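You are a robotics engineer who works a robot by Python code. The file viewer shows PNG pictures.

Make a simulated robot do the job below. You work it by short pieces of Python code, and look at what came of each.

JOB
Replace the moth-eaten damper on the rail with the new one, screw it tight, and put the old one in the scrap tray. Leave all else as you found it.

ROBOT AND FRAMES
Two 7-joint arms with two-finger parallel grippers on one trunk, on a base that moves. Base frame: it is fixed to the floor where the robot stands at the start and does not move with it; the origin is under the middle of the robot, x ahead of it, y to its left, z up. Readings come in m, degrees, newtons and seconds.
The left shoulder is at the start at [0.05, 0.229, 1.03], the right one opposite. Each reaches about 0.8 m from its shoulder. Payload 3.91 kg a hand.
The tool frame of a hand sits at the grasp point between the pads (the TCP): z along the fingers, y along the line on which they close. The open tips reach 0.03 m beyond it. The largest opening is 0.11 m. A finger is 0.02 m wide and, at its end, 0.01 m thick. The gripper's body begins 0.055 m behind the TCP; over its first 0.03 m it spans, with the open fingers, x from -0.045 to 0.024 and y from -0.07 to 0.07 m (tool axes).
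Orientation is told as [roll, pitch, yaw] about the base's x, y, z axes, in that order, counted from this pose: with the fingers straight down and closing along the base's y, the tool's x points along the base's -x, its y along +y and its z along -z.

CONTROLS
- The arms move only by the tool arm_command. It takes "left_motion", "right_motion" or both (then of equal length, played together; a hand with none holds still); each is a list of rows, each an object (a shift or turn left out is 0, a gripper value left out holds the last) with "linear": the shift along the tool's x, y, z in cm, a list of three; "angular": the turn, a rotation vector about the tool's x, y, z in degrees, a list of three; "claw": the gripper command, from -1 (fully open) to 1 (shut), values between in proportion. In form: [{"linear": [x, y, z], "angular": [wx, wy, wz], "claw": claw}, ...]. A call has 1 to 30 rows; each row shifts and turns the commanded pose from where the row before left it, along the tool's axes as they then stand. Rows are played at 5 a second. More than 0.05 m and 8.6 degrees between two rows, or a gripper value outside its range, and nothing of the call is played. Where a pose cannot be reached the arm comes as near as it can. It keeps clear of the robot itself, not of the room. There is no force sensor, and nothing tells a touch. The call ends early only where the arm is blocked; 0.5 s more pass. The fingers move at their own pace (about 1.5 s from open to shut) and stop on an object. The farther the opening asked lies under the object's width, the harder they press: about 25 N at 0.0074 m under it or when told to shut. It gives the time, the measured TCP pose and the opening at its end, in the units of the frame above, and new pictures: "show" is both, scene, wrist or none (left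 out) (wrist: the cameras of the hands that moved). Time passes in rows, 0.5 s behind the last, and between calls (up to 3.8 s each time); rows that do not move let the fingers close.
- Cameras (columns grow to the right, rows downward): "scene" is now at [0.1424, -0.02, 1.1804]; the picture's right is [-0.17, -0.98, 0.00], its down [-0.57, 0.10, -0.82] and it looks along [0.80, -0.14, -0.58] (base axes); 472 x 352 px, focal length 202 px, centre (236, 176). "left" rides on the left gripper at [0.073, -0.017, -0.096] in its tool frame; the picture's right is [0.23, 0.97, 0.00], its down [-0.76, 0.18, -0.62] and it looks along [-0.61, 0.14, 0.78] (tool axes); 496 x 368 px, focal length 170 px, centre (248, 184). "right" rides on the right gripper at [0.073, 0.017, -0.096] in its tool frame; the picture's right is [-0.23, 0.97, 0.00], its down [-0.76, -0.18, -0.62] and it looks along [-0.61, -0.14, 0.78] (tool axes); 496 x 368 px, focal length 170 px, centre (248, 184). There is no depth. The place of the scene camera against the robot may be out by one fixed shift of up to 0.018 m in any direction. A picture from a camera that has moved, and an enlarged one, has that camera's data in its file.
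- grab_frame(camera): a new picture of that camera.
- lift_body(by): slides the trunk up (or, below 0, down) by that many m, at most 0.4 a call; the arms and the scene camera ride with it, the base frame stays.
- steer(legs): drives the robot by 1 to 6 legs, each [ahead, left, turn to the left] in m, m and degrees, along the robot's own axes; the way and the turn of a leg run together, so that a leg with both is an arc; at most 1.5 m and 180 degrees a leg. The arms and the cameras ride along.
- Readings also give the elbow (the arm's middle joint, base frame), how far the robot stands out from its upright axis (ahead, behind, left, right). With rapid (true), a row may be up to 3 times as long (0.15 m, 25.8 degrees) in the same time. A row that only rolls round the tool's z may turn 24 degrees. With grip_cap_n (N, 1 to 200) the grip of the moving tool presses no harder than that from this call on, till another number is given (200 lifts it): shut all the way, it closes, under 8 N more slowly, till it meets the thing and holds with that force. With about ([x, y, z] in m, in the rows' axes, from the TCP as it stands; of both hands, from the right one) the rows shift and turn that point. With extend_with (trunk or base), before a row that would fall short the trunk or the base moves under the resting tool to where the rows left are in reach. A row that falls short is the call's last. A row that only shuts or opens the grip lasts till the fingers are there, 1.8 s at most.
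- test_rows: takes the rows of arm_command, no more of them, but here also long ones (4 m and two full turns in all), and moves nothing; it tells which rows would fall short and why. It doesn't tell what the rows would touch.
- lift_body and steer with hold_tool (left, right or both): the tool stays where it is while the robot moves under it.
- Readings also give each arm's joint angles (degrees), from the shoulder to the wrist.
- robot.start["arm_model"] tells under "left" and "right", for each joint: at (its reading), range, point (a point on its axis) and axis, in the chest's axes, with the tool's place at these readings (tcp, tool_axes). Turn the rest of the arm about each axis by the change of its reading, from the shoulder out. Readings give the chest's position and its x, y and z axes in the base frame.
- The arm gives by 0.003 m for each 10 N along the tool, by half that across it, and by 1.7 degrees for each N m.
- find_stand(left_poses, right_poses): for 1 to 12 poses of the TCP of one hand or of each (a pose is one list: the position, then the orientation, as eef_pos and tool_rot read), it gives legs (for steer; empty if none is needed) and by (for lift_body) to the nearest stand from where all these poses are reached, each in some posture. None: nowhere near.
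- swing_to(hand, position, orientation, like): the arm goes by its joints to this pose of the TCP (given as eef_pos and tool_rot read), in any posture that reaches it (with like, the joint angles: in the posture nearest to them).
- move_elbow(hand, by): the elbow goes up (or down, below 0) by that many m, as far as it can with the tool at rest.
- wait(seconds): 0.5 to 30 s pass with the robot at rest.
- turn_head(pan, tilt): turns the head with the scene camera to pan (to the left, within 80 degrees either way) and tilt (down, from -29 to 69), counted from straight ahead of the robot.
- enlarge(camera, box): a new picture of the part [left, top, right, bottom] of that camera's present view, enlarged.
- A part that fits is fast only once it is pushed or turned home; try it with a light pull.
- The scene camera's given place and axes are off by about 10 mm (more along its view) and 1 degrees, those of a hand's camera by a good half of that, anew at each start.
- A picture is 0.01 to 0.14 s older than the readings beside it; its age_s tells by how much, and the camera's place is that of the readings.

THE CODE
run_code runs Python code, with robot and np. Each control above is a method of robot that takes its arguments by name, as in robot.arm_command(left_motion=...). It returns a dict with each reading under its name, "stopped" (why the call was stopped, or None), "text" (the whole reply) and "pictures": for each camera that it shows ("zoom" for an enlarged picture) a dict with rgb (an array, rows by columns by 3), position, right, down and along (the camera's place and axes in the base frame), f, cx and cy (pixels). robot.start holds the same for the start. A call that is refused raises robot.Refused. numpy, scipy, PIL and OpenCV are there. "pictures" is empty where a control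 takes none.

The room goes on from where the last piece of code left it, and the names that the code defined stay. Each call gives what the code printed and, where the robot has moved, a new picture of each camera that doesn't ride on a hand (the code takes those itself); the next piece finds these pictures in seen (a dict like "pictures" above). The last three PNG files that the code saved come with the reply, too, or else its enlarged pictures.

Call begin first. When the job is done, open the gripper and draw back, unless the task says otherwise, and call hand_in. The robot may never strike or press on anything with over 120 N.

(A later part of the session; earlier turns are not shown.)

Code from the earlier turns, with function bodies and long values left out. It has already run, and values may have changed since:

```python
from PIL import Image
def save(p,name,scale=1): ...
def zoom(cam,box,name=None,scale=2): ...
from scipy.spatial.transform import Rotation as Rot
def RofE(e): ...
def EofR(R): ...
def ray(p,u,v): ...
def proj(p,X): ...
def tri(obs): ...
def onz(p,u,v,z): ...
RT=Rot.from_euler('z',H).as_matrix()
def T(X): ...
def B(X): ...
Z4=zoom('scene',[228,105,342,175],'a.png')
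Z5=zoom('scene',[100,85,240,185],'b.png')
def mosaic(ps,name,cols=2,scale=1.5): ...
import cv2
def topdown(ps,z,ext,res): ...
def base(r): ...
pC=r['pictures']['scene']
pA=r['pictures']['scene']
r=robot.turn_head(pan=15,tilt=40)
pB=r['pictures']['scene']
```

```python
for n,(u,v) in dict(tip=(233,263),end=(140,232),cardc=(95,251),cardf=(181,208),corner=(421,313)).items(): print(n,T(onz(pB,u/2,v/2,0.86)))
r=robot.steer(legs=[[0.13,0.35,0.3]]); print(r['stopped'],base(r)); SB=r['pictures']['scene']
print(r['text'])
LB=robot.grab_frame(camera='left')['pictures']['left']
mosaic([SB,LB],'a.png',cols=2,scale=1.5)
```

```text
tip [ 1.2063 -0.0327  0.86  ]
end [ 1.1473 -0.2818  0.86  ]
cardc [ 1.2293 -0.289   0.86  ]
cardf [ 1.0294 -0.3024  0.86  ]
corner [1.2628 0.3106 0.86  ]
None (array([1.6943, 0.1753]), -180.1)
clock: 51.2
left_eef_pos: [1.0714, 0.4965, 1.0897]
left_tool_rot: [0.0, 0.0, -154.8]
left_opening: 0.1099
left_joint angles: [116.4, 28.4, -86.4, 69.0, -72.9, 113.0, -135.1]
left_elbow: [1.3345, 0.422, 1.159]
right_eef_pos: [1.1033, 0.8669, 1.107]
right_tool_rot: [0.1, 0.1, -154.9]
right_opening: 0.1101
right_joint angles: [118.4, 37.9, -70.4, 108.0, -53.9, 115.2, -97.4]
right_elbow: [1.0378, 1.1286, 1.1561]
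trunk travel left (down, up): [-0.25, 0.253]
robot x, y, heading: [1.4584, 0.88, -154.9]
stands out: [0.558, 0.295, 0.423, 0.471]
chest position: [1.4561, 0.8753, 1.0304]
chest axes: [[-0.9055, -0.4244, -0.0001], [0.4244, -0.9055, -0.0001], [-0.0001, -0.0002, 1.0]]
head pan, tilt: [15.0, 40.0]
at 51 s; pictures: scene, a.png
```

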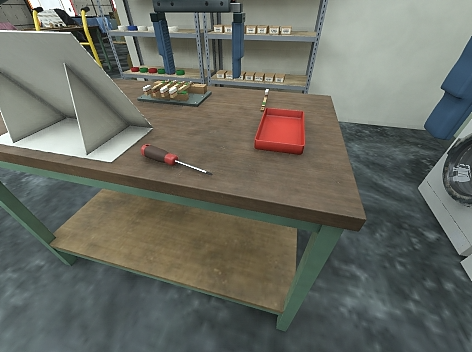

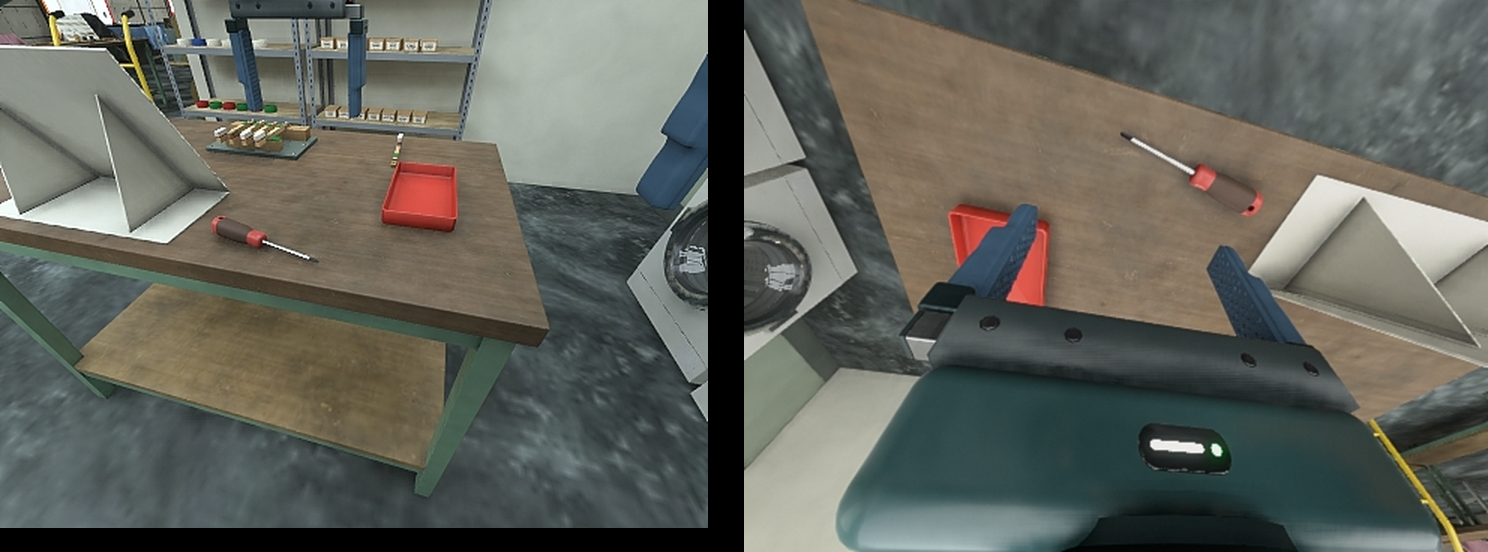

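```python
ST={}
def upd(r):
    ST.update({k:v for k,v in r.items() if k not in('pictures','text')}); return r
upd(r)
def pose(h): return np.array(ST[h+'_eef_pos'],float),RofE(ST[h+'_tool_rot'])
def rows_path(p0,R0_,wps,step=0.03,ang=7.0):
    rows=[];p=np.array(p0,float);R=R0_.copy()
    for p1,R1 in wps:
        p1=np.array(p1,float);w=Rot.from_matrix(R.T@R1).as_rotvec(degrees=True)
        a=ang if np.linalg.norm(w[:2])>1e-6 else ang
        n=int(max(1,np.ceil(np.linalg.norm(p1-p)/step),np.ceil(np.linalg.norm(w)/a)))
        dp=(p1-p)/n;dR=Rot.from_rotvec(w/n,degrees=True).as_matrix()
        for i in range(n):
            rows.append({'linear':[float(x) for x in R.T@dp*100],'angular':[float(x) for x in w/n]})
            p=p+dp;R=R@dR
    return rows
def play(h,rows,**kw):
    r=None
    for i in range(0,len(rows),30):
        r=upd(robot.arm_command(**{h+'_motion':rows[i:i+30]},**kw))
        if r['stopped']: print('STOPPED',r['stopped']);break
    return r
def err(h,p,R):
    p0,R0_=pose(h); return (np.array(p)-p0),Rot.from_matrix(R@R0_.T).as_rotvec(degrees=True)
def go(h,p=None,R=None,step=0.03,ang=7.0,verbose=True,**kw):
    p0,Rc=pose(h)
    if p is None:p=p0
    if R is None:R=Rc
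    r=play(h,rows_path(p0,Rc,[(p,R)],step,ang),**kw)
    e=err(h,p,R)
    if verbose: print(h,'at T',T(pose(h)[0]),'err mm',np.round(T(e[0])*1000,1),'deg',np.round(e[1],1),'q',ST[h+'_joint angles'])
    return r
def test(h,wps,step=0.03,ang=7.0):
    p0,Rc=pose(h); rows=rows_path(p0,Rc,wps,10,170)
    return robot.test_rows(**{h+'_motion':rows})['text']
def claw(h,c,**kw):
    r=upd(robot.arm_command(**{h+'_motion':[{'claw':c}]},**kw)); print(h,'opening',ST[h+'_opening']); return r
def cl(op): return float(1-2*op/0.11)
def RT_(roll,pitch,yaw): # orientation given in table frame
    return RT@RofE([roll,pitch,yaw])
def shot(h):
    r=upd(robot.grab_frame(camera=h)); p=dict(r['pictures'][h]); 
    if h!='scene': p['tool']=pose(h)
    p['cam']=h
    return p
r=robot.grab_frame(camera='left'); print(r.keys(), r['text'])
print({k:v for k,v in r['pictures']['left'].items() if k!='rgb'})
calL=[shot('left')]
p0,Rs=pose('left')
go('left',B([1.2,0.0,1.02]),RT_(0,0,180)); calL.append(shot('left'))
go('left',B([1.2,0.0,1.02]),RT_(0,0,180)); 
```

```text
dict_keys(['stopped', 'text', 'taken', 'pictures']) taken
{'position': array([1.13  , 0.542 , 1.1852]), 'right': array([ 0.6198, -0.7847, -0.0009]), 'down': array([-0.6135, -0.4854,  0.6229]), 'along': array([-0.4893, -0.3855, -0.7823]), 'f': 170.2, 'cx': 248.0, 'cy': 184.0, 'age_s': 0.027}
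left at T [ 1.1997 -0.0007  1.0187] err mm [0.3 0.7 1.3] deg [0. 0. 0.] q [115.5, 34.6, -95.0, 84.5, -70.0, 101.4, -128.9]
left at T [ 1.199  -0.0009  1.0209] err mm [ 1.   0.9 -0.9] deg [0. 0. 0.] q [115.5, 34.4, -94.9, 84.2, -69.8, 101.6, -128.9]
at 53 s; pictures: scene
```

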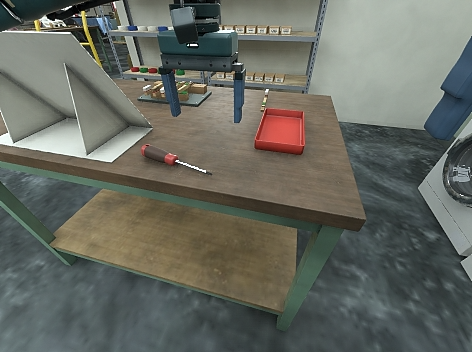

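```python
CMD={'left':(B([1.2,0,1.02]),RT_(0,0,180)),'right':pose('right')}
def sync(h): CMD[h]=pose(h)
def go(h,p=None,R=None,step=0.03,ang=7.0,verbose=True,via=(),**kw):
    p0,Rc=CMD[h]
    if p is None:p=p0
    if R is None:R=Rc
    p=np.array(p,float)
    r=play(h,rows_path(p0,Rc,list(via)+[(p,R)],step,ang),**kw)
    e=err(h,p,R); CMD[h]=(p,R)
    if r['stopped'] or np.linalg.norm(e[0])>0.006 or np.linalg.norm(e[1])>3:
        print('!! off target; resync', r['text'][:300]); sync(h); verbose=True
    if verbose: print(h,'at T',T(pose(h)[0]),'err mm',np.round(T(e[0])*1000,1),'deg',np.round(e[1],1),'q',ST[h+'_joint angles'])
    return r
def test(h,wps):
    p0,Rc=CMD[h]; rows=rows_path(p0,Rc,wps,10,170)
    return robot.test_rows(**{h+'_motion':rows})['text']
def shot(h):
    r=robot.grab_frame(camera=h); p=dict(r['pictures'][h]); 
    if h!='scene': p['tool']=pose(h); p['cmd']=CMD[h]
    p['cam']=h
    return p
for P,E in [([1.12,0.0,1.02],(0,15,180)),([1.15,0.06,1.0],(15,10,150)),([1.18,0.0,1.0],(-15,0,135)),([1.2,-0.05,1.0],(0,0,100)),([1.12,-0.03,1.05],(0,20,100)),([1.15,0.05,1.03],(10,-10,120))]:
    t=test('left',[(B(P),RT_(*E))]); 
    print(t[:200])
    go('left',B(P),RT_(*E)); calL.append(shot('left'))
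mosaic(calL,'a.png',cols=3,scale=1)
```

```text
every row is in reach
left at T [1.121  0.0018 1.0192] err mm [-1.  -1.8  0.8] deg [-0.4  0.1 -0.1] q [110.8, 9.4, -105.3, 31.4, -63.1, 115.5, -156.7]
every row is in reach
left at T [1.1495 0.0604 1.0002] err mm [ 0.5 -0.4 -0.2] deg [-0.1  0.1 -0. ] q [116.4, 9.5, -108.2, 60.7, -72.6, 105.7, -165.7]
left hand would fall short: row 1 (row 1: joint 6, 7 at its end (1 is at the shoulder); short by 0.016 m and 9.0 degrees; another posture of the arm reaches the last pose; with extend_with the robot l
!! off target; resync clock: 57.1
left_eef_pos: [1.0553, 0.514, 1.0008]
left_tool_rot: [-7.6, 3.3, 163.6]
left_opening: 0.1099
left_joint angles: [96.8, 26.7, -71.3, 71.4, -82.5, 115.0, -172.4]
left_elbow: [1.3044, 0.4119, 1.0725]
left hand out of reach, approached as far as the arm can: row 4 (row 4: joint 6, 7 at its e
left at T [1.1737 0.0158 1.0008] err mm [  6.3 -15.8  -0.8] deg [ 8.1  0.8 -3.2] q [96.8, 26.7, -71.3, 71.4, -82.5, 115.0, -172.4]
left hand would fall short: row 1 (row 1: joint 6, 7 at its end (1 is at the shoulder); short by 0.07 m and 40.0 degrees; another posture of the arm reaches the last pose; with extend_with the robot l
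!! off target; resync clock: 57.5
left_eef_pos: [1.0558, 0.5148, 1.0017]
left_tool_rot: [-7.6, 3.3, 163.5]
left_opening: 0.1099
left_joint angles: [96.8, 26.8, -71.4, 71.6, -82.3, 115.1, -172.2]
left_elbow: [1.3044, 0.4119, 1.0725]
left hand out of reach, approached as far as the arm can: row 1 (row 1: joint 6, 7 at its 
left at T [1.1745 0.0163 1.0017] err mm [ 25.5 -66.3  -1.7] deg [ -4.3   7.2 -38.5] q [96.8, 26.8, -71.4, 71.6, -82.3, 115.1, -172.2]
left hand would fall short: row 1 (row 1: joint 6, 7 at its end (1 is at the shoulder); short by 0.087 m and 43.0 degrees; another posture of the arm reaches the last pose; with extend_with the robot 
!! off target; resync clock: 57.9
left_eef_pos: [1.0558, 0.5147, 1.0016]
left_tool_rot: [-7.5, 3.3, 163.0]
left_opening: 0.1099
left_joint angles: [96.8, 26.7, -71.4, 71.6, -82.3, 115.1, -172.7]
left_elbow: [1.3053, 0.4155, 1.0745]
left hand out of reach, approached as far as the arm can: row 1 (row 1: joint 6, 7 at its 
left at T [1.1745 0.0162 1.0016] err mm [-54.5 -46.2  48.4] deg [-16.1  -9.4 -39. ] q [96.8, 26.7, -71.4, 71.6, -82.3, 115.1, -172.7]
left hand would fall short: row 1 (row 1: joint 6, 7 at its end (1 is at the shoulder); short by 0.048 m and 27.0 degrees; another posture of the arm reaches the last pose; with extend_with the robot 
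!! off target; resync clock: 58.4
left_eef_pos: [1.0541, 0.5175, 1.0031]
left_tool_rot: [-6.8, 2.5, 162.7]
left_opening: 0.1099
left_joint angles: [97.0, 27.0, -71.3, 72.5, -82.8, 114.5, -172.6]
left_elbow: [1.3061, 0.415, 1.0767]
left hand out of reach, approached as far as the arm can: row 1 (row 1: joint 6, 7 at its e
left at T [1.1741 0.0194 1.0031] err mm [-24.1  30.6  26.9] deg [ -9.7  18.6 -16.2] q [97.0, 27.0, -71.3, 72.5, -82.8, 114.5, -172.6]
at 58 s; pictures: scene, a.png
```

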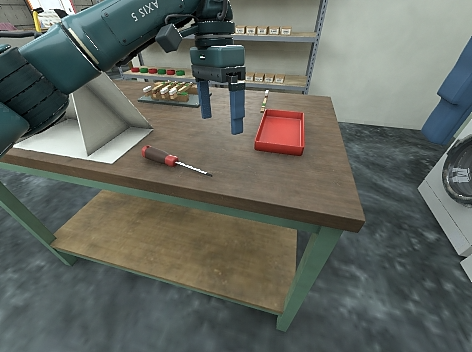

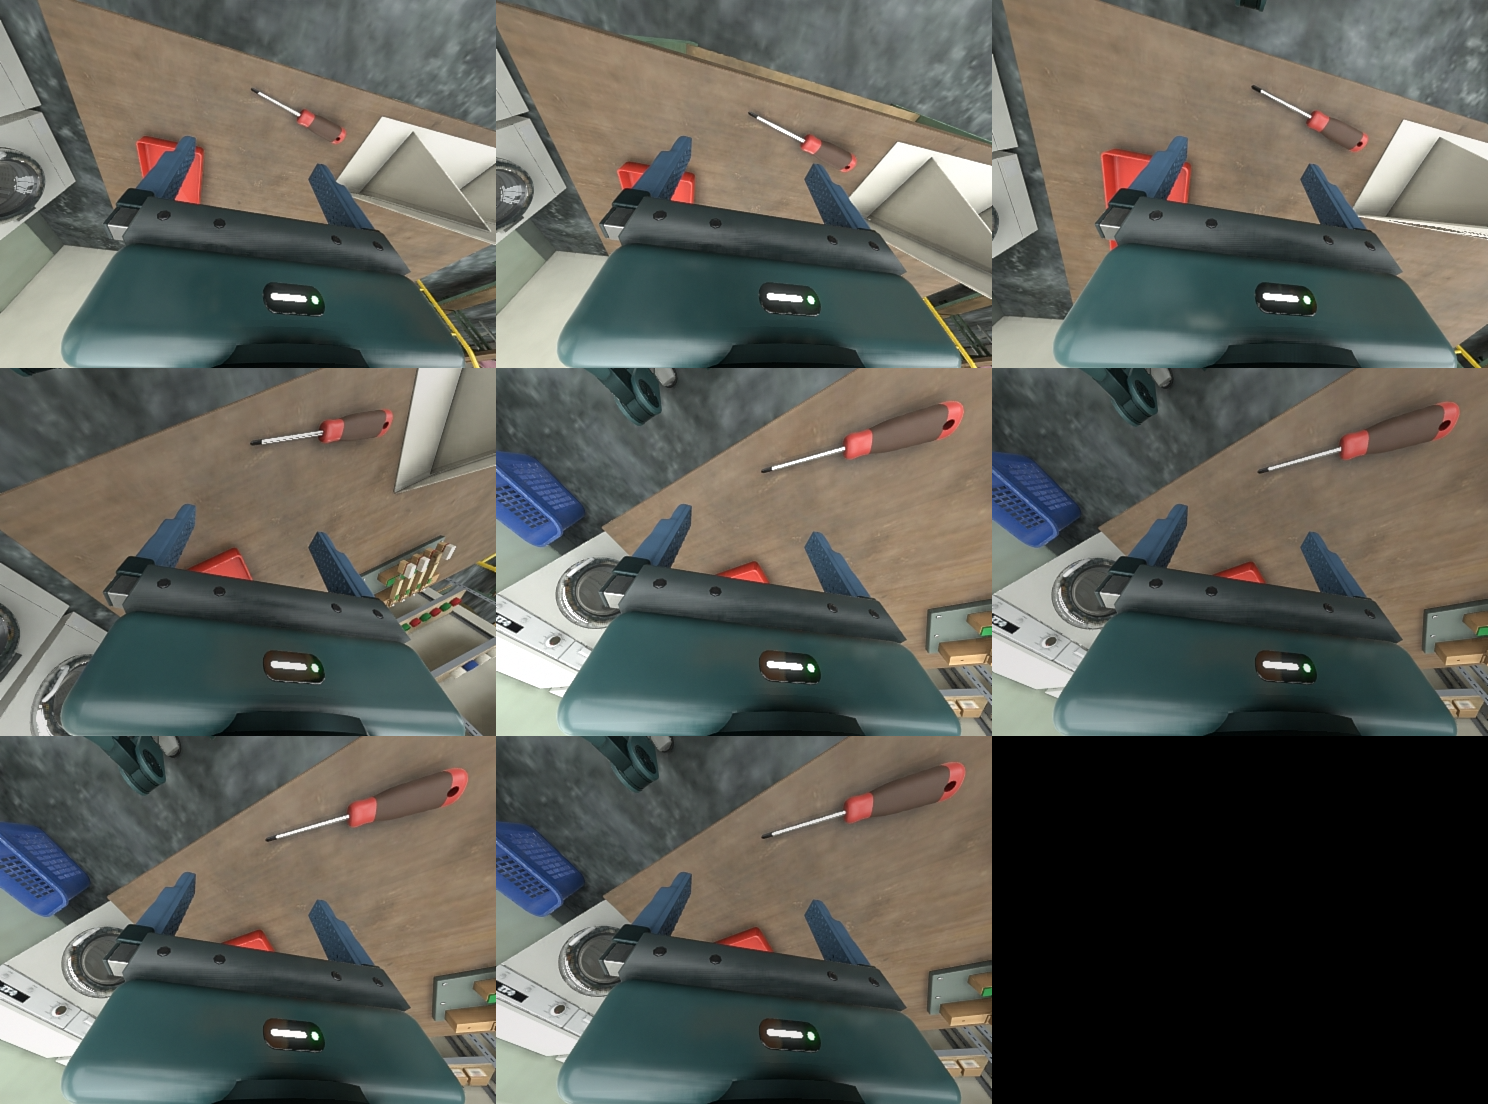

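```python
AM=robot.start['arm_model']
def fk(h,q):
    m=AM[h];R=np.eye(3);t=np.zeros(3);pts=[]
    for i in range(7):
        ax=np.array(m['axis'][i]);ax=ax/np.linalg.norm(ax);c=np.array(m['point'][i])
        pts.append(R@c+t)
        Ri=Rot.from_rotvec(ax*np.radians(q[i]-m['at'][i])).as_matrix()
        t=t+R@(c-Ri@c);R=R@Ri
    return R@np.array(m['tcp'])+t,R@np.array(m['tool_axes']).T,pts
def chest(): return np.array(ST['chest position']),np.array(ST['chest axes']).T
def fkw(h,q=None):
    if q is None:q=ST[h+'_joint angles']
    c,Rc=chest();p,R,pts=fk(h,q);return c+Rc@p,Rc@R,[c+Rc@x for x in pts]
print(fkw('left')[0],pose('left')[0])
def lift(by,**kw):
    r=upd(robot.lift_body(by=by,**kw)); sync('left');sync('right'); print(r['stopped'],ST['chest position'],ST['trunk travel left (down, up)']); return r
def ok(h,wps):
    t=test(h,wps)
    if not t.startswith('every row is in reach'): print('NOT OK:',t[:400]); return False
    return True
def goc(h,p=None,R=None,via=(),**kw):
    if p is None:p=CMD[h][0]
    if R is None:R=CMD[h][1]
    if not ok(h,list(via)+[(p,R)]): raise RuntimeError('unreachable')
    return go(h,p,R,via=via,**kw)
lift(0.12)
calL=calL[:5]
for P,E in [([1.2,0.0,1.08],(0,0,200)),([1.2,-0.02,1.02],(0,0,235)),([1.18,-0.04,1.0],(0,0,270)),([1.14,-0.06,1.02],(-15,15,270)),([1.23,-0.03,1.02],(15,-10,300)),([1.2,-0.08,0.97],(0,0,270))]:
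    goc('left',B(P),RT_(*E)); calL.append(shot('left'))
mosaic(calL[5:],'a.png',cols=3,scale=1)
```

```text
[1.0539 0.5154 1.0036] [1.0541 0.5175 1.0031]
None [1.4563, 0.8741, 1.1547] [-0.374, 0.129]
left at T [ 1.1988 -0.0002  1.0808] err mm [ 1.2  0.2 -0.8] deg [ 0.  -0.3 -0.4] q [102.7, 37.1, -87.0, 90.2, -79.8, 100.4, -105.3]
left at T [ 1.1996 -0.0199  1.0201] err mm [ 0.4 -0.1 -0.1] deg [ 0.2 -0.  -0. ] q [97.6, 41.2, -90.4, 93.9, -84.1, 94.3, -72.1]
left at T [ 1.1784 -0.0403  0.9998] err mm [1.6 0.3 0.2] deg [ 0.  -0.3  0.1] q [97.9, 41.7, -93.8, 89.2, -84.4, 91.1, -42.7]
left at T [ 1.1385 -0.0608  1.021 ] err mm [ 1.5  0.8 -1. ] deg [ 0.3 -0.1 -0.1] q [94.6, 50.9, -87.7, 90.7, -85.8, 74.8, -47.9]
left at T [ 1.2306 -0.03    1.0223] err mm [-0.6  0.  -2.3] deg [ 0.2 -0.1  0.2] q [99.5, 38.7, -94.5, 86.4, -70.1, 104.5, -9.4]
left at T [ 1.1978 -0.0812  0.9713] err mm [ 2.2  1.2 -1.3] deg [ 0.4 -0.4  0.1] q [94.2, 49.7, -93.8, 95.3, -87.7, 89.0, -44.4]
at 70 s; pictures: scene, a.png
```

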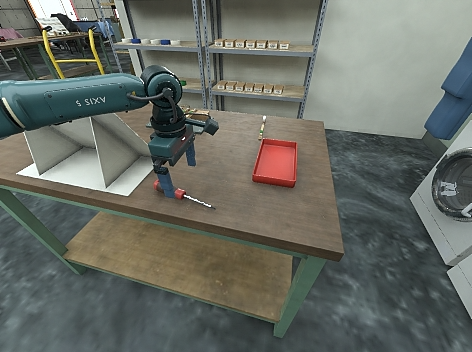

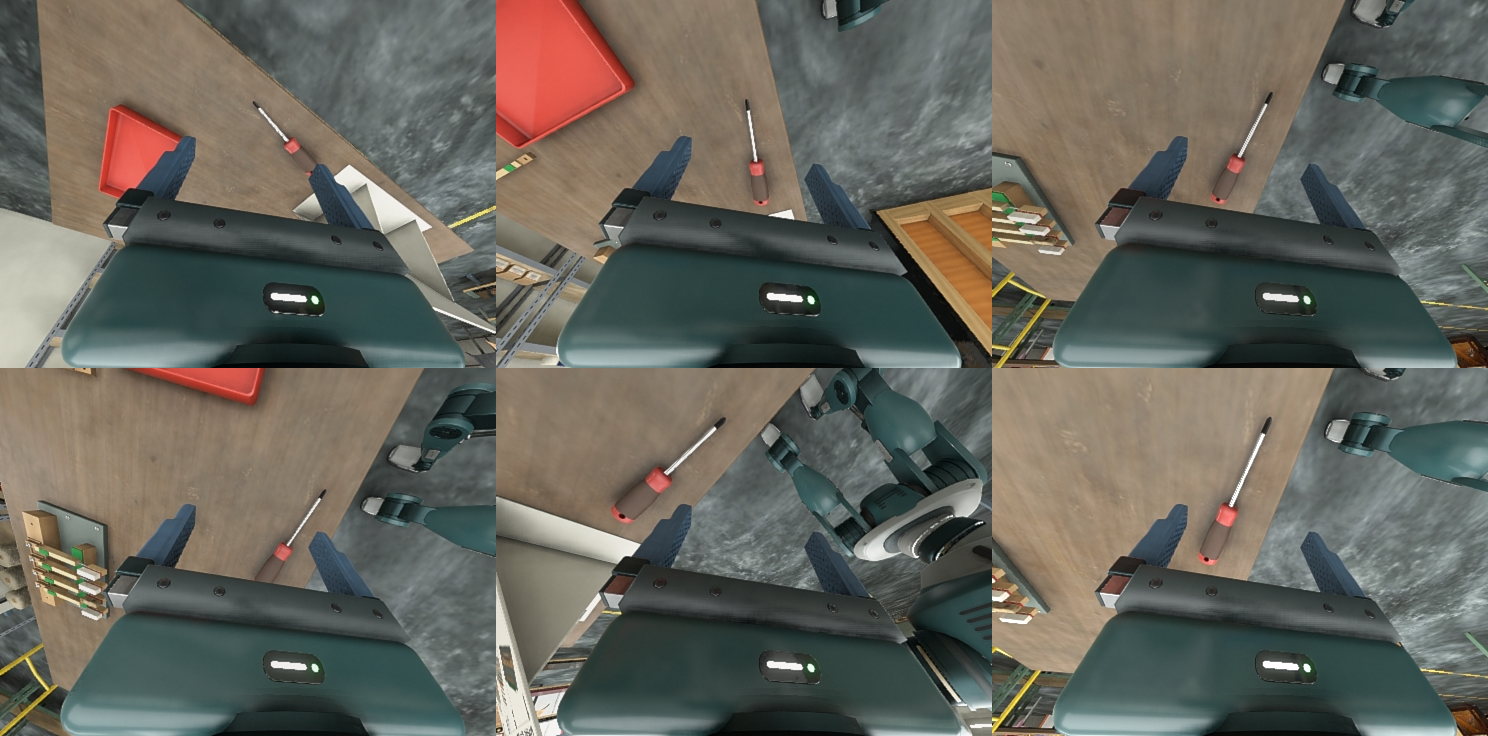

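```python
from scipy.optimize import least_squares
def camR(p): return np.stack([np.array(p['right'],float),np.array(p['down'],float),np.array(p['along'],float)],1)
def ortho(M):
    U,_,V=np.linalg.svd(M);return U@V
NOM={}
def nominal(ps):
    ts=[];Rs=[]
    for p in ps:
        tp,tR=p['tool'];ts.append(tR.T@(np.array(p['position'])-tp));Rs.append(tR.T@camR(p))
    print('mount',np.mean(ts,0),np.std(ts,0),np.std(Rs,0).max())
    return np.mean(ts,0),ortho(np.mean(Rs,0))
NOM['left']=nominal(calL)
MNT={'left':np.zeros(6),'right':np.zeros(6)}
def campose(h,tool,m=None,d=None):
    if m is None:m=MNT[h]
    tp,tR=tool
    if d is not None:
        tp=tp+d[:3];tR=Rot.from_rotvec(d[3:]).as_matrix()@tR
    t,Rn=NOM[h];return tp+tR@(t+m[:3]),tR@Rn@Rot.from_rotvec(m[3:]).as_matrix()
def fixed(p,m=None,d=None,key='tool'):
    o,R=campose(p['cam'],p[key],m,d);q=dict(p);q.update(position=o,right=R[:,0],down=R[:,1],along=R[:,2]);return q
def projN(p,X):
    d=X-np.array(p['position']);z=d@np.array(p['along'])
    return np.stack([p['cx']+p['f']*(d@np.array(p['right']))/z,p['cy']+p['f']*(d@np.array(p['down']))/z],-1),z
def onzN(p,uv,z):
    d=np.array(p['along'])+np.outer((uv[:,0]-p['cx'])/p['f'],p['right'])+np.outer((uv[:,1]-p['cy'])/p['f'],p['down'])
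    o=np.array(p['position']);return o+d*((z-o[2])/d[:,2])[:,None]
def woodmask(p):
    im=cv2.GaussianBlur(np.asarray(p['rgb']).astype(np.float32),(0,0),1.0);r_,g,b=im[...,0],im[...,1],im[...,2]
    m=(r_/g>1.06)&(r_/g<1.35)&(g/b>1.04)&(g/b<1.4)&(g>70)
    return cv2.erode(m.astype(np.uint8),np.ones((5,5),np.uint8))
def rect(p,z,ext,res):
    a=np.arange(ext[0],ext[1],res);l=np.arange(ext[2],ext[3],res)
    A,Lg=np.meshgrid(a,l,indexing='ij');X=np.stack([A,Lg,np.full_like(A,z)],-1)@RT.T
    uv,zz=projN(p,X);u=(uv[...,0]-.5).astype(np.float32);v=(uv[...,1]-.5).astype(np.float32);u[zz<=0]=-10
    g=cv2.remap(np.asarray(p['rgb']).astype(np.float32).mean(-1),u,v,cv2.INTER_CUBIC)
    m=cv2.remap(woodmask(p),u,v,cv2.INTER_NEAREST)
    mf=m.astype(np.float32)
    hp=(cv2.GaussianBlur(g*mf,(0,0),1.2)/(cv2.GaussianBlur(mf,(0,0),1.2)+1e-6)-cv2.GaussianBlur(g*mf,(0,0),6)/(cv2.GaussianBlur(mf,(0,0),6)+1e-6))*mf
    return hp,m
def planematch(ps,z,ext,res=0.001,W=22,S=16,thr=0.6):
    rs=[rect(p,z,ext,res) for p in ps];out=[]
    for i in range(len(ps)):
        for j in range(i+1,len(ps)):
            (a,ma),(b,mb)=rs[i],rs[j]
            for y in range(W+S,a.shape[0]-W-S,W+8):
                for x in range(W+S,a.shape[1]-W-S,W+8):
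                    if ma[y-W:y+W+1,x-W:x+W+1].mean()<0.98 or mb[y-W:y+W+1,x-W:x+W+1].mean()<0.98: continue
                    c=cv2.matchTemplate(b[y-W-S:y+W+S+1,x-W-S:x+W+S+1],a[y-W:y+W+1,x-W:x+W+1],cv2.TM_CCOEFF_NORMED)
                    k=np.unravel_index(c.argmax(),c.shape)
                    if c[k]<thr or min(k)<1 or max(k)>2*S-1: continue
                    sub=lambda m_,z_,p_:0.5*(m_-p_)/(m_-2*z_+p_)
                    dy=k[0]-S+sub(c[k[0]-1,k[1]],c[k],c[k[0]+1,k[1]]);dx=k[1]-S+sub(c[k[0],k[1]-1],c[k],c[k[0],k[1]+1])
                    Xa=B([ext[0]+y*res,ext[2]+x*res,z]);Xb=B([ext[0]+(y+dy)*res,ext[2]+(x+dx)*res,z])
                    out.append((i,j,*proj(ps[i],Xa),*proj(ps[j],Xb)))
    return np.array(out)
def solveplane(ps,M,z0,h):
    n=len(ps)
    def res(x):
        m=x[:6];z=x[6];D=x[7:].reshape(n,6);qs=[fixed(p,m,D[k]) for k,p in enumerate(ps)]
        Xa=np.zeros((len(M),3));Xb=Xa.copy()
        for k in range(n):
            s=M[:,0]==k
            if s.any():Xa[s]=onzN(qs[k],M[s,2:4],z)
            s=M[:,1]==k
            if s.any():Xb[s]=onzN(qs[k],M[s,4:6],z)
        e=(Xa-Xb)[:,:2]/0.0007
        e=e/np.sqrt(np.sqrt(1+(e**2).sum(1,keepdims=True)/1.0))**1.5
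        return np.concatenate([e.ravel(),m[:3]/0.005,m[3:]/0.012,(D[:,:3]/0.0008).ravel(),(D[:,3:]/0.003).ravel()])
    x0=np.concatenate([MNT[h],[z0],np.zeros(6*n)])
    s=least_squares(res,x0,x_scale=0.001,max_nfev=40)
    C=np.linalg.inv(s.jac.T@s.jac)
    print('n',len(M),'mount mm',s.x[:3]*1000,'deg',np.degrees(s.x[3:6]),'z',s.x[6],'sd',np.sqrt(np.diag(C))[:7]*1000,'med res',np.median(np.abs(s.fun[:2*len(M)])))
    return s.x
ext=[0.85,1.27,-0.25,0.36];zt=0.857;Ds=np.zeros((len(calL),6))
for it in range(3):
    M=planematch([fixed(p,None,Ds[k]) for k,p in enumerate(calL)],zt,ext,S=16 if it==0 else 6)
    x=solveplane(calL,M,zt,'left');MNT['left']=x[:6];zt=x[6];Ds=x[7:].reshape(-1,6)
print(np.round(Ds[:,:3]*1000,1),np.round(np.degrees(Ds[:,3:]),2))
```

```text
mount [ 0.0727 -0.0167 -0.0958] [0.0006 0.0009 0.0005] 0.001403305750001024
n 1553 mount mm [  4.8556  -9.1202 -10.6691] deg [-0.4011 -0.1156  0.1854] z 0.8520340717804357 sd [0.4548 0.428  1.514  1.1591 2.4773 3.3538 1.5577] med res 0.11506163007455654
n 1833 mount mm [  4.982   -9.1236 -10.7852] deg [-0.4139 -0.1251  0.1784] z 0.852044755172404 sd [0.4468 0.4231 1.5071 1.127  2.4575 3.3325 1.5472] med res 0.0971949534279376
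n 1843 mount mm [  4.9827  -9.1126 -10.7815] deg [-0.4133 -0.1277  0.1801] z 0.8520618998330889 sd [0.4467 0.4229 1.5068 1.1262 2.4571 3.3323 1.5468] med res 0.09758885582317439
[[-0.5 -0.  -0.7]
 [ 0.4  0.1  0.9]
 [-0.3 -0.4  0.2]
 [ 0.1 -0.1 -0.2]
 [ 0.3  0.3  0.2]
 [ 0.3 -0.  -0.3]
 [-0.6 -0.3  0.3]
 [-0.  -0.2 -0.3]
 [ 0.2  0.1 -0. ]
 [-0.3 -0.7 -0. ]
 [ 0.5  1.2 -0.1]] [[ 0.08  0.   -0.01]
 [-0.02  0.07  0.04]
 [-0.04  0.08 -0.06]
 [ 0.   -0.02 -0.04]
 [ 0.08  0.03 -0.04]
 [-0.03 -0.09 -0.09]
 [-0.03 -0.03 -0.03]
 [ 0.04  0.05 -0.01]
 [ 0.09  0.01  0.05]
 [-0.11  0.04  0.07]
 [ 0.07 -0.13  0.08]]
at 70 s; pictures: none, as the robot has not moved
```

```python
from PIL import ImageDraw
def zshot(h,box):
    p=dict(robot.enlarge(camera=h,box=[int(round(b)) for b in box])['pictures']['zoom']);p['cam']=h
    if h!='scene': p['tool']=pose(h);p['cmd']=CMD[h]
    return p
def overlay(p,pts=(),lines=(),scale=2,grid=0):
    im=Image.fromarray(np.asarray(p['rgb']).astype(np.uint8));im=im.resize((int(im.width*scale),int(im.height*scale)),Image.LANCZOS);d=ImageDraw.Draw(im)
    for X in pts:
        u,v=proj(p,X)*scale;d.line([u-6,v,u+6,v],fill=(255,255,0));d.line([u,v-6,u,v+6],fill=(255,255,0))
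    for L in lines:
        d.line([tuple(proj(p,X)*scale) for X in L],fill=(0,255,255))
    return np.array(im)
def fingerlines(h,tool=None,op=None):
    tp,tR=tool or pose(h);o=(op or ST[h+'_opening'])/2;Ls=[]
    for s in(-1,1):
        Ls.append([tp+tR@np.array(v) for v in [(-.01,s*o,.03),(.01,s*o,.03),(.01,s*(o+.01),.03),(-.01,s*(o+.01),.03),(-.01,s*o,.03)]])
        Ls.append([tp+tR@np.array(v) for v in [(.01,s*o,.03),(.01,s*o,0),(-.01,s*o,0),(-.01,s*o,.03)]])
    return Ls
za=fixed(zshot('left',[145,120,235,187]));zb=fixed(zshot('left',[285,150,375,217]))
mosaic([overlay(za,lines=fingerlines('left'),scale=1.5),overlay(zb,lines=fingerlines('left'),scale=1.5)],'a.png',scale=1)
def ortho_view(p,z,ext,res):
    return topdown([p],z,ext,res)[0]
ims=[ortho_view(fixed(calL[k],None,Ds[k]),0.868,[1.12,1.28,-0.22,0.06],0.0005) for k in (1,3,4,7,9,10)]
mosaic(ims,'b.png',cols=2,scale=1)
```

```text
at 70 s; pictures: a.png, b.png
```

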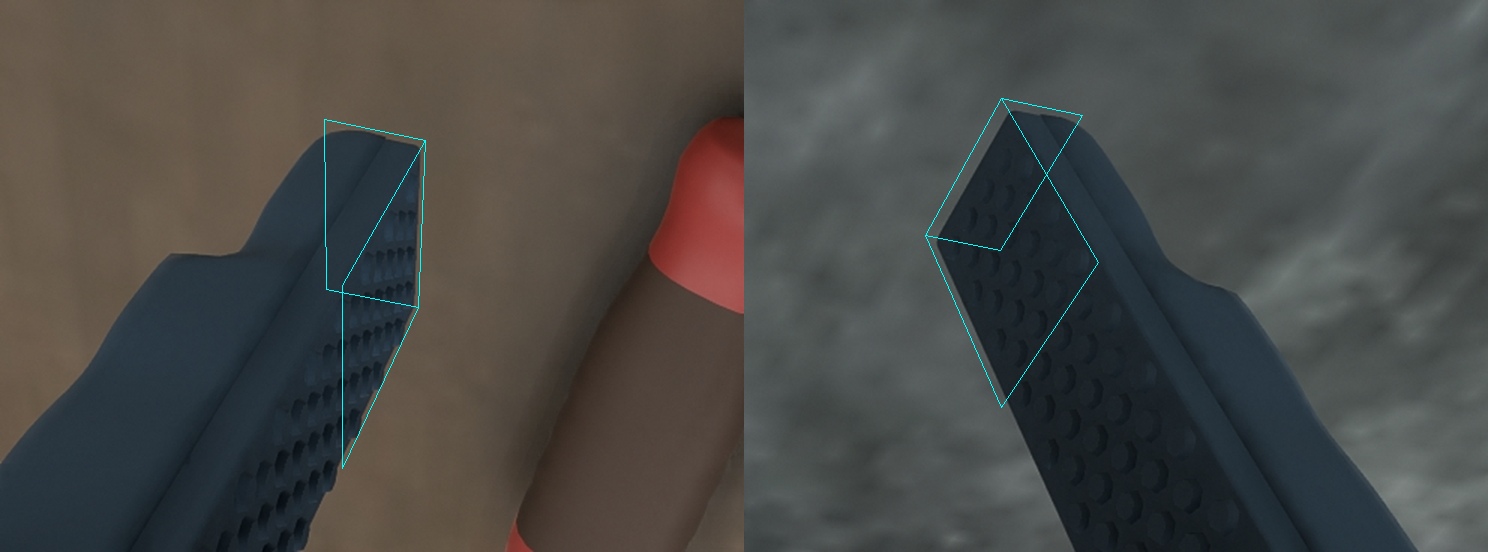

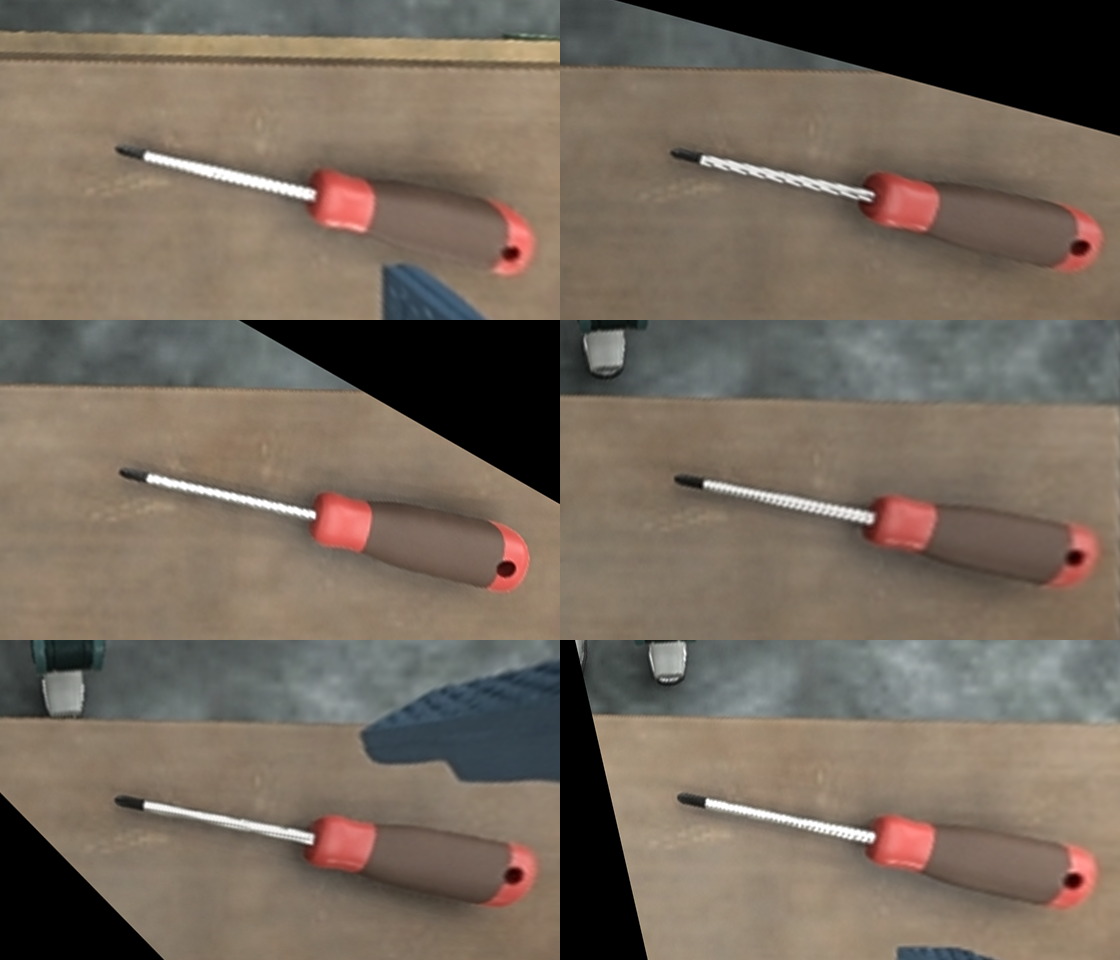

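```python
def tri_ortho(ps,pxs,z,ext,res):
    obs=[(p,*proj(p,B([ext[1]-y*res,ext[3]-x*res,z]))) for p,(x,y) in zip(ps,pxs)]
    X,e=tri(obs);return T(X),e
ps=[fixed(calL[k],None,Ds[k]) for k in (1,3,4,7,9,10)];E_=[1.12,1.28,-0.22,0.06]
tipT,e=tri_ortho(ps,[(116,149),(110,153),(120,152),(114,159),(115,160),(118,158)],0.868,E_,0.0005);print(tipT,e)
bT,e=tri_ortho(ps,[(146,156),(141,160),(148,158),(144,164),(144,165),(147,163)],0.868,E_,0.0005);print(bT,e)
nT,e=tri_ortho(ps,[(315,196),(313,197),(316,195),(314,199),(313,198),(315,197)],0.868,E_,0.0005);print(nT,e)
hT,e=tri_ortho(ps,[(511,253),(520,247),(507,249),(516,237),(515,235),(513,240)],0.868,E_,0.0005);print(hT,e)
d=(nT-tipT);print(np.linalg.norm(d),d/np.linalg.norm(d),np.degrees(np.arctan2(d[1],d[0])))
zc=fixed(zshot('left',[175,35,345,205]));save(zc,'a.png',2)
```

```text
[1.2026 0.0013 0.8569] [0.0003, 0.0004, 0.0003, 0.0002, 0.0004, 0.0002]
[ 1.1995 -0.0137  0.8595] [0.0005, 0.0005, 0.0003, 0.0001, 0.0004, 0.0002]
[ 1.1813 -0.0987  0.865 ] [0.0004, 0.0004, 0.0006, 0.0005, 0.0006, 0.0004]
[ 1.1609 -0.1824  0.8836] [0.0002, 0.0002, 0.0004, 0.0002, 0.0003, 0.0003]
0.10252281566549162 [-0.2075 -0.975   0.0794] -102.01329439961232
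at 70 s; pictures: a.png
```

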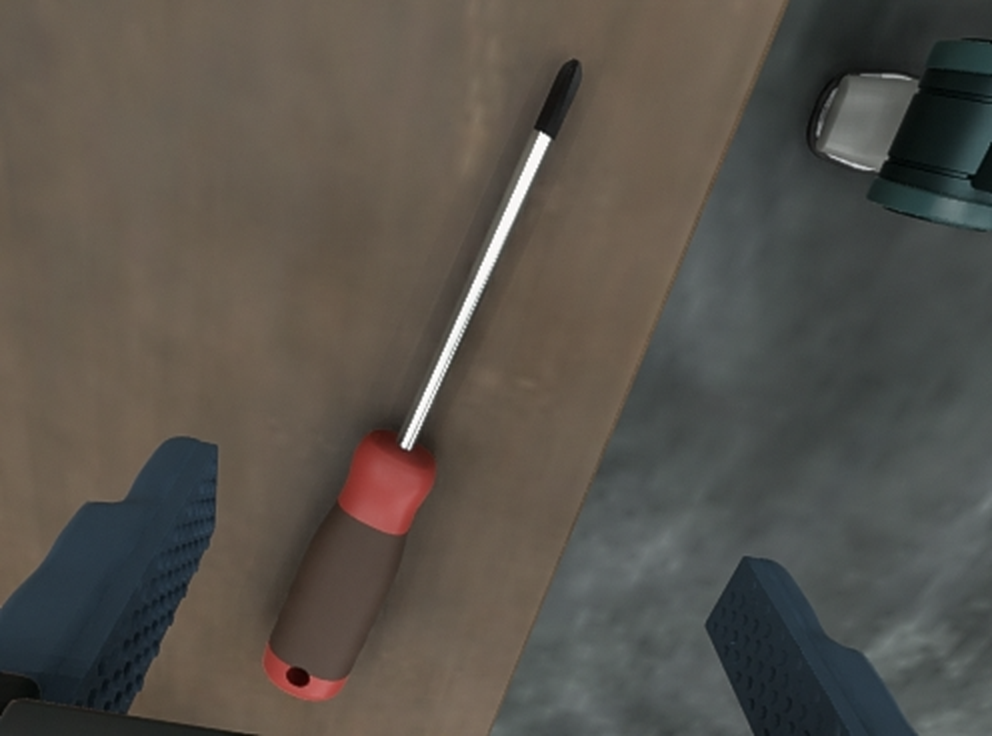

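```python
SD0=dict(tip=tipT.copy(),neck=nT.copy())
u=(nT-tipT)/np.linalg.norm(nT-tipT)
G0=nT+u*0.018;G0[2]=0.885
RG0=RT_(0,0,258)
claw('left',cl(0.06))
goc('left',B(G0+[0,0,0.06]),RG0)
za=fixed(zshot('left',[165,55,345,235]))
goc('left',B(G0+[0,0,0.0]),RG0,step=0.012)
zb=fixed(zshot('left',[165,55,345,235]))
axl=[[B(tipT),B(nT),B(nT+u*0.105)]]
mosaic([overlay(za,[B(nT)],axl,1.5),overlay(zb,[B(nT)],axl,1.5)],'a.png',scale=1)
```

```text
left opening 0.0601
left at T [ 1.1774 -0.1173  0.9453] err mm [ 0.1  1.1 -0.3] deg [ 0.  -0.1  0.1] q [91.3, 50.4, -94.4, 87.7, -89.0, 86.6, -64.8]
left at T [ 1.1762 -0.1162  0.8856] err mm [ 1.4 -0.1 -0.6] deg [ 0.  -0.2  0.1] q [84.6, 49.2, -96.4, 85.9, -92.9, 79.2, -64.8]
at 74 s; pictures: scene, a.png
```

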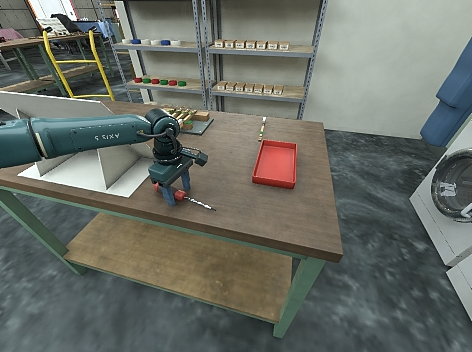

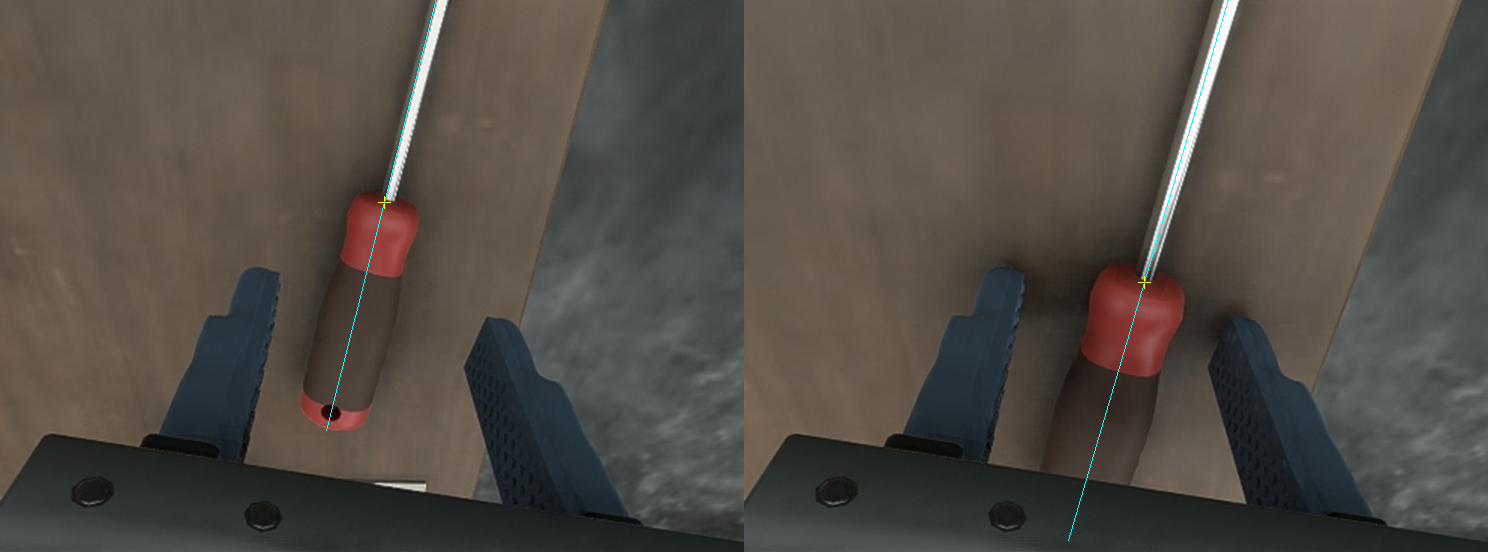

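```python
G0=nT+u*0.023;G0[2]=0.885
goc('left',B(G0),RG0)
claw('left',1)
za=fixed(zshot('left',[165,20,385,240]))
goc('left',B(G0+[0,0,0.03]),RG0,step=0.01)
zb=fixed(zshot('left',[165,20,385,240]))
print(ST['left_opening'])
zs=zshot('scene',[130,150,240,230])
mosaic([overlay(za,[B(nT)],axl,1.4),overlay(zb,[B(nT+[0,0,.03])],[[x+[0,0,.03] for x in axl[0]]],1.4),overlay(zs,scale=1.4)],'a.png',scale=1)
```

```text
left at T [ 1.1739 -0.1213  0.8863] err mm [ 2.6  0.2 -1.3] deg [ 0.  -0.1  0.1] q [84.6, 49.5, -96.3, 85.3, -92.7, 79.2, -65.7]
left opening 0.0285
left at T [ 1.1765 -0.122   0.9165] err mm [-0.   0.9 -1.5] deg [ 0.  -0.1  0.1] q [87.3, 50.4, -94.9, 86.8, -91.4, 82.8, -65.4]
0.0285
at 77 s; pictures: scene, a.png
```

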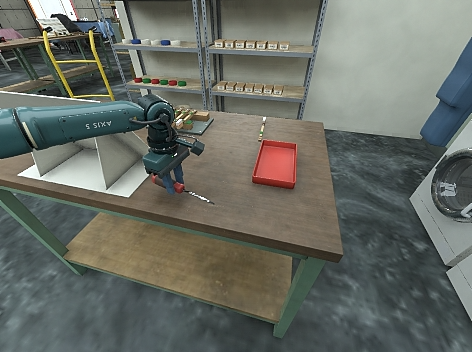

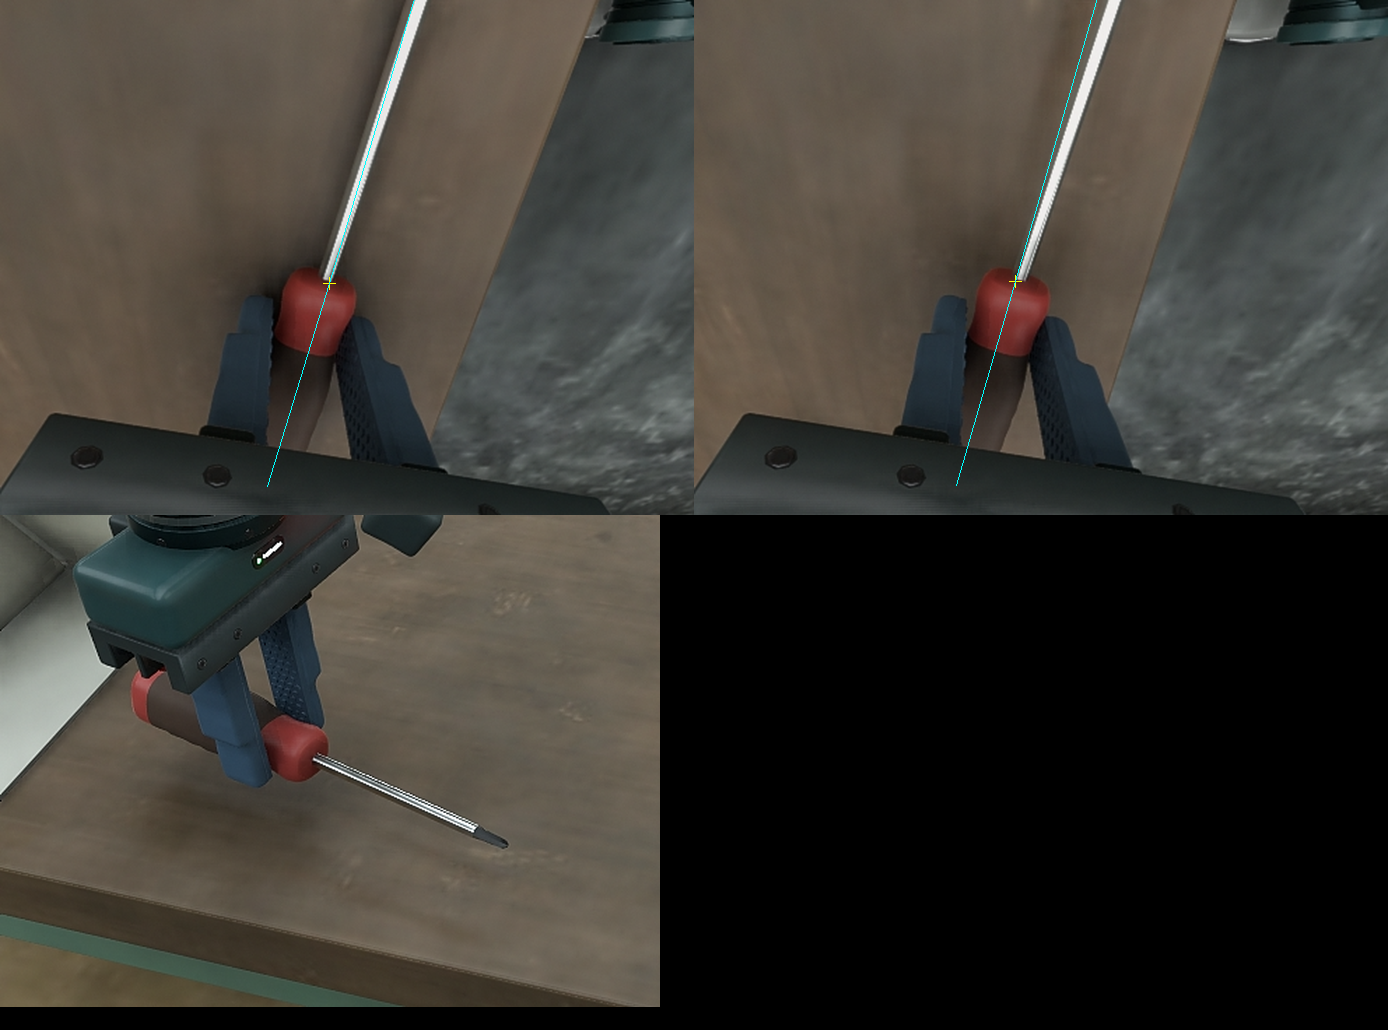

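```python
goc('left',B([1.2,-0.08,1.10]),RG0)
goc('left',B([1.27,-0.02,1.13]),RT_(0,0,270))
STAND_BACK=base(ST); print(STAND_BACK)
def drive_to(a,l,hd,**kw):
    (a0,l0),h0=base(ST);dh=(hd-h0+180)%360-180
    c,s=np.cos(np.radians(h0)),np.sin(np.radians(h0))
    legs=[[float(c*(a-a0)+s*(l-l0)),float(-s*(a-a0)+c*(l-l0)),0.0]]
    if abs(dh)>0.2: legs.append([0,0,float(dh)])
    r=upd(robot.steer(legs=legs,**kw));sync('left');sync('right');print(r['stopped'],base(r));return r
drive_to(1.82,0.52,180)
r=upd(robot.steer(legs=[[0,0,179.5]]));print(r['stopped'],base(r))
drive_to(1.67,0.78,0)
r=drive_to(0.9,0.78,0)
print(ST['left_opening'])
```

```text
left at T [ 1.1992 -0.0804  1.1023] err mm [ 0.8  0.4 -2.3] deg [ 0.  -0.1  0.1] q [105.3, 46.6, -87.2, 89.1, -79.5, 103.9, -57.8]
left at T [ 1.2709 -0.02    1.1288] err mm [-0.9  0.   1.2] deg [ 0.4 -0.4 -0.1] q [109.4, 45.8, -83.9, 104.7, -71.7, 105.3, -27.7]
(array([1.6942, 0.1751]), -180.1)
None (array([1.8131, 0.5263]), -179.79999999999998)
None (array([1.8141, 0.5239]), -2.1999999999999993)
None (array([1.6722, 0.7828]), 0.0)
None (array([0.8892, 0.7699]), 1.0)
0.0285
at 99 s; pictures: scene
```

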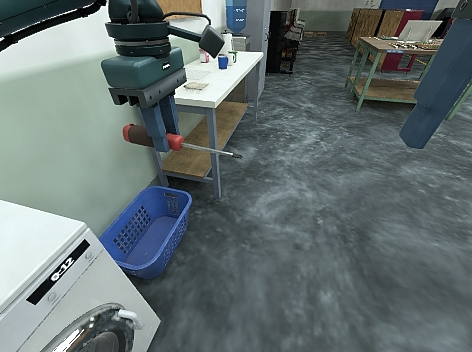

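```python
drive_to(0.08,0.78,0)
drive_to(0.08,-0.2,0)
drive_to(0.17,-0.2,0)
r=upd(robot.turn_head(pan=0,tilt=45)); print(r['text'])
```

```text
None (array([0.0929, 0.779 ]), 0.8000000000000007)
None (array([ 0.0744, -0.2033]), -0.3000000000000007)
None (array([ 0.1732, -0.1993]), -0.5999999999999979)
clock: 115.9
left_eef_pos: [0.5412, 0.2457, 1.1304]
left_tool_rot: [-0.3, 0.0, 115.0]
left_opening: 0.0
left_joint angles: [109.4, 45.8, -83.9, 104.5, -71.7, 105.3, -27.9]
left_elbow: [0.2986, 0.4017, 1.234]
right_eef_pos: [0.5965, -0.0976, 1.2256]
right_tool_rot: [0.1, -0.1, 24.9]
right_opening: 0.1101
right_joint angles: [117.9, 38.2, -70.4, 108.8, -54.2, 114.7, -97.2]
right_elbow: [0.6604, -0.358, 1.2817]
trunk travel left (down, up): [-0.375, 0.128]
robot x, y, heading: [0.2419, -0.1065, 24.6]
stands out: [0.475, 0.295, 0.501, 0.472]
chest position: [0.2408, -0.1053, 1.1554]
chest axes: [[0.9065, 0.4223, 0.0], [-0.4223, 0.9065, 0.0], [0.0, 0.0, 1.0]]
head pan, tilt: [0.1, 44.9]
at 116 s; pictures: scene
```

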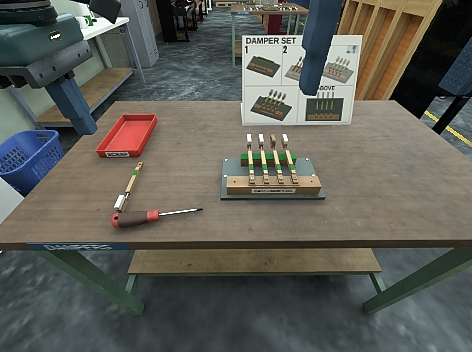

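```python
za=zshot('scene',[85,105,245,245]);save(za,'a.png',2)
zb=zshot('scene',[210,120,340,210]);save(zb,'b.png',2)
for n,(u_,v_) in dict(dh=(140,164),dhead=(118,211),tray1=(99,157),tray2=(138,157),sdtip=(202,209),sdend=(112,221),p1=(221,199),p2=(325,199),edge=(236,241)).items(): print(n,T(onz(seen['scene'],u_,v_,0.855)))
for n,(u_,v_) in dict(dh=(331,407),dhead=(195,663),tray1=(65,378),tray2=(332,375)).items(): print(n,T(onz(Z5,u_/2,v_/2,0.855)))
print(T(onz(Z4,12,304,.855)),T(onz(Z4,452,302,.855)))
```

```text
dh [0.7959 0.1075 0.855 ]
dhead [0.614  0.1034 0.855 ]
tray1 [0.8313 0.2557 0.855 ]
tray2 [0.831  0.1258 0.855 ]
sdtip [ 0.6198 -0.1118  0.855 ]
sdend [0.5843 0.106  0.855 ]
p1 [ 0.6527 -0.1594  0.855 ]
p2 [ 0.652  -0.4411  0.855 ]
edge [ 0.5307 -0.1998  0.855 ]
dh [0.8056 0.1096 0.855 ]
dhead [0.6113 0.0944 0.855 ]
tray1 [0.8356 0.2523 0.855 ]
tray2 [0.8385 0.1202 0.855 ]
[ 0.6536 -0.1589  0.855 ] [ 0.6553 -0.4424  0.855 ]
at 116 s; pictures: a.png, b.png
```

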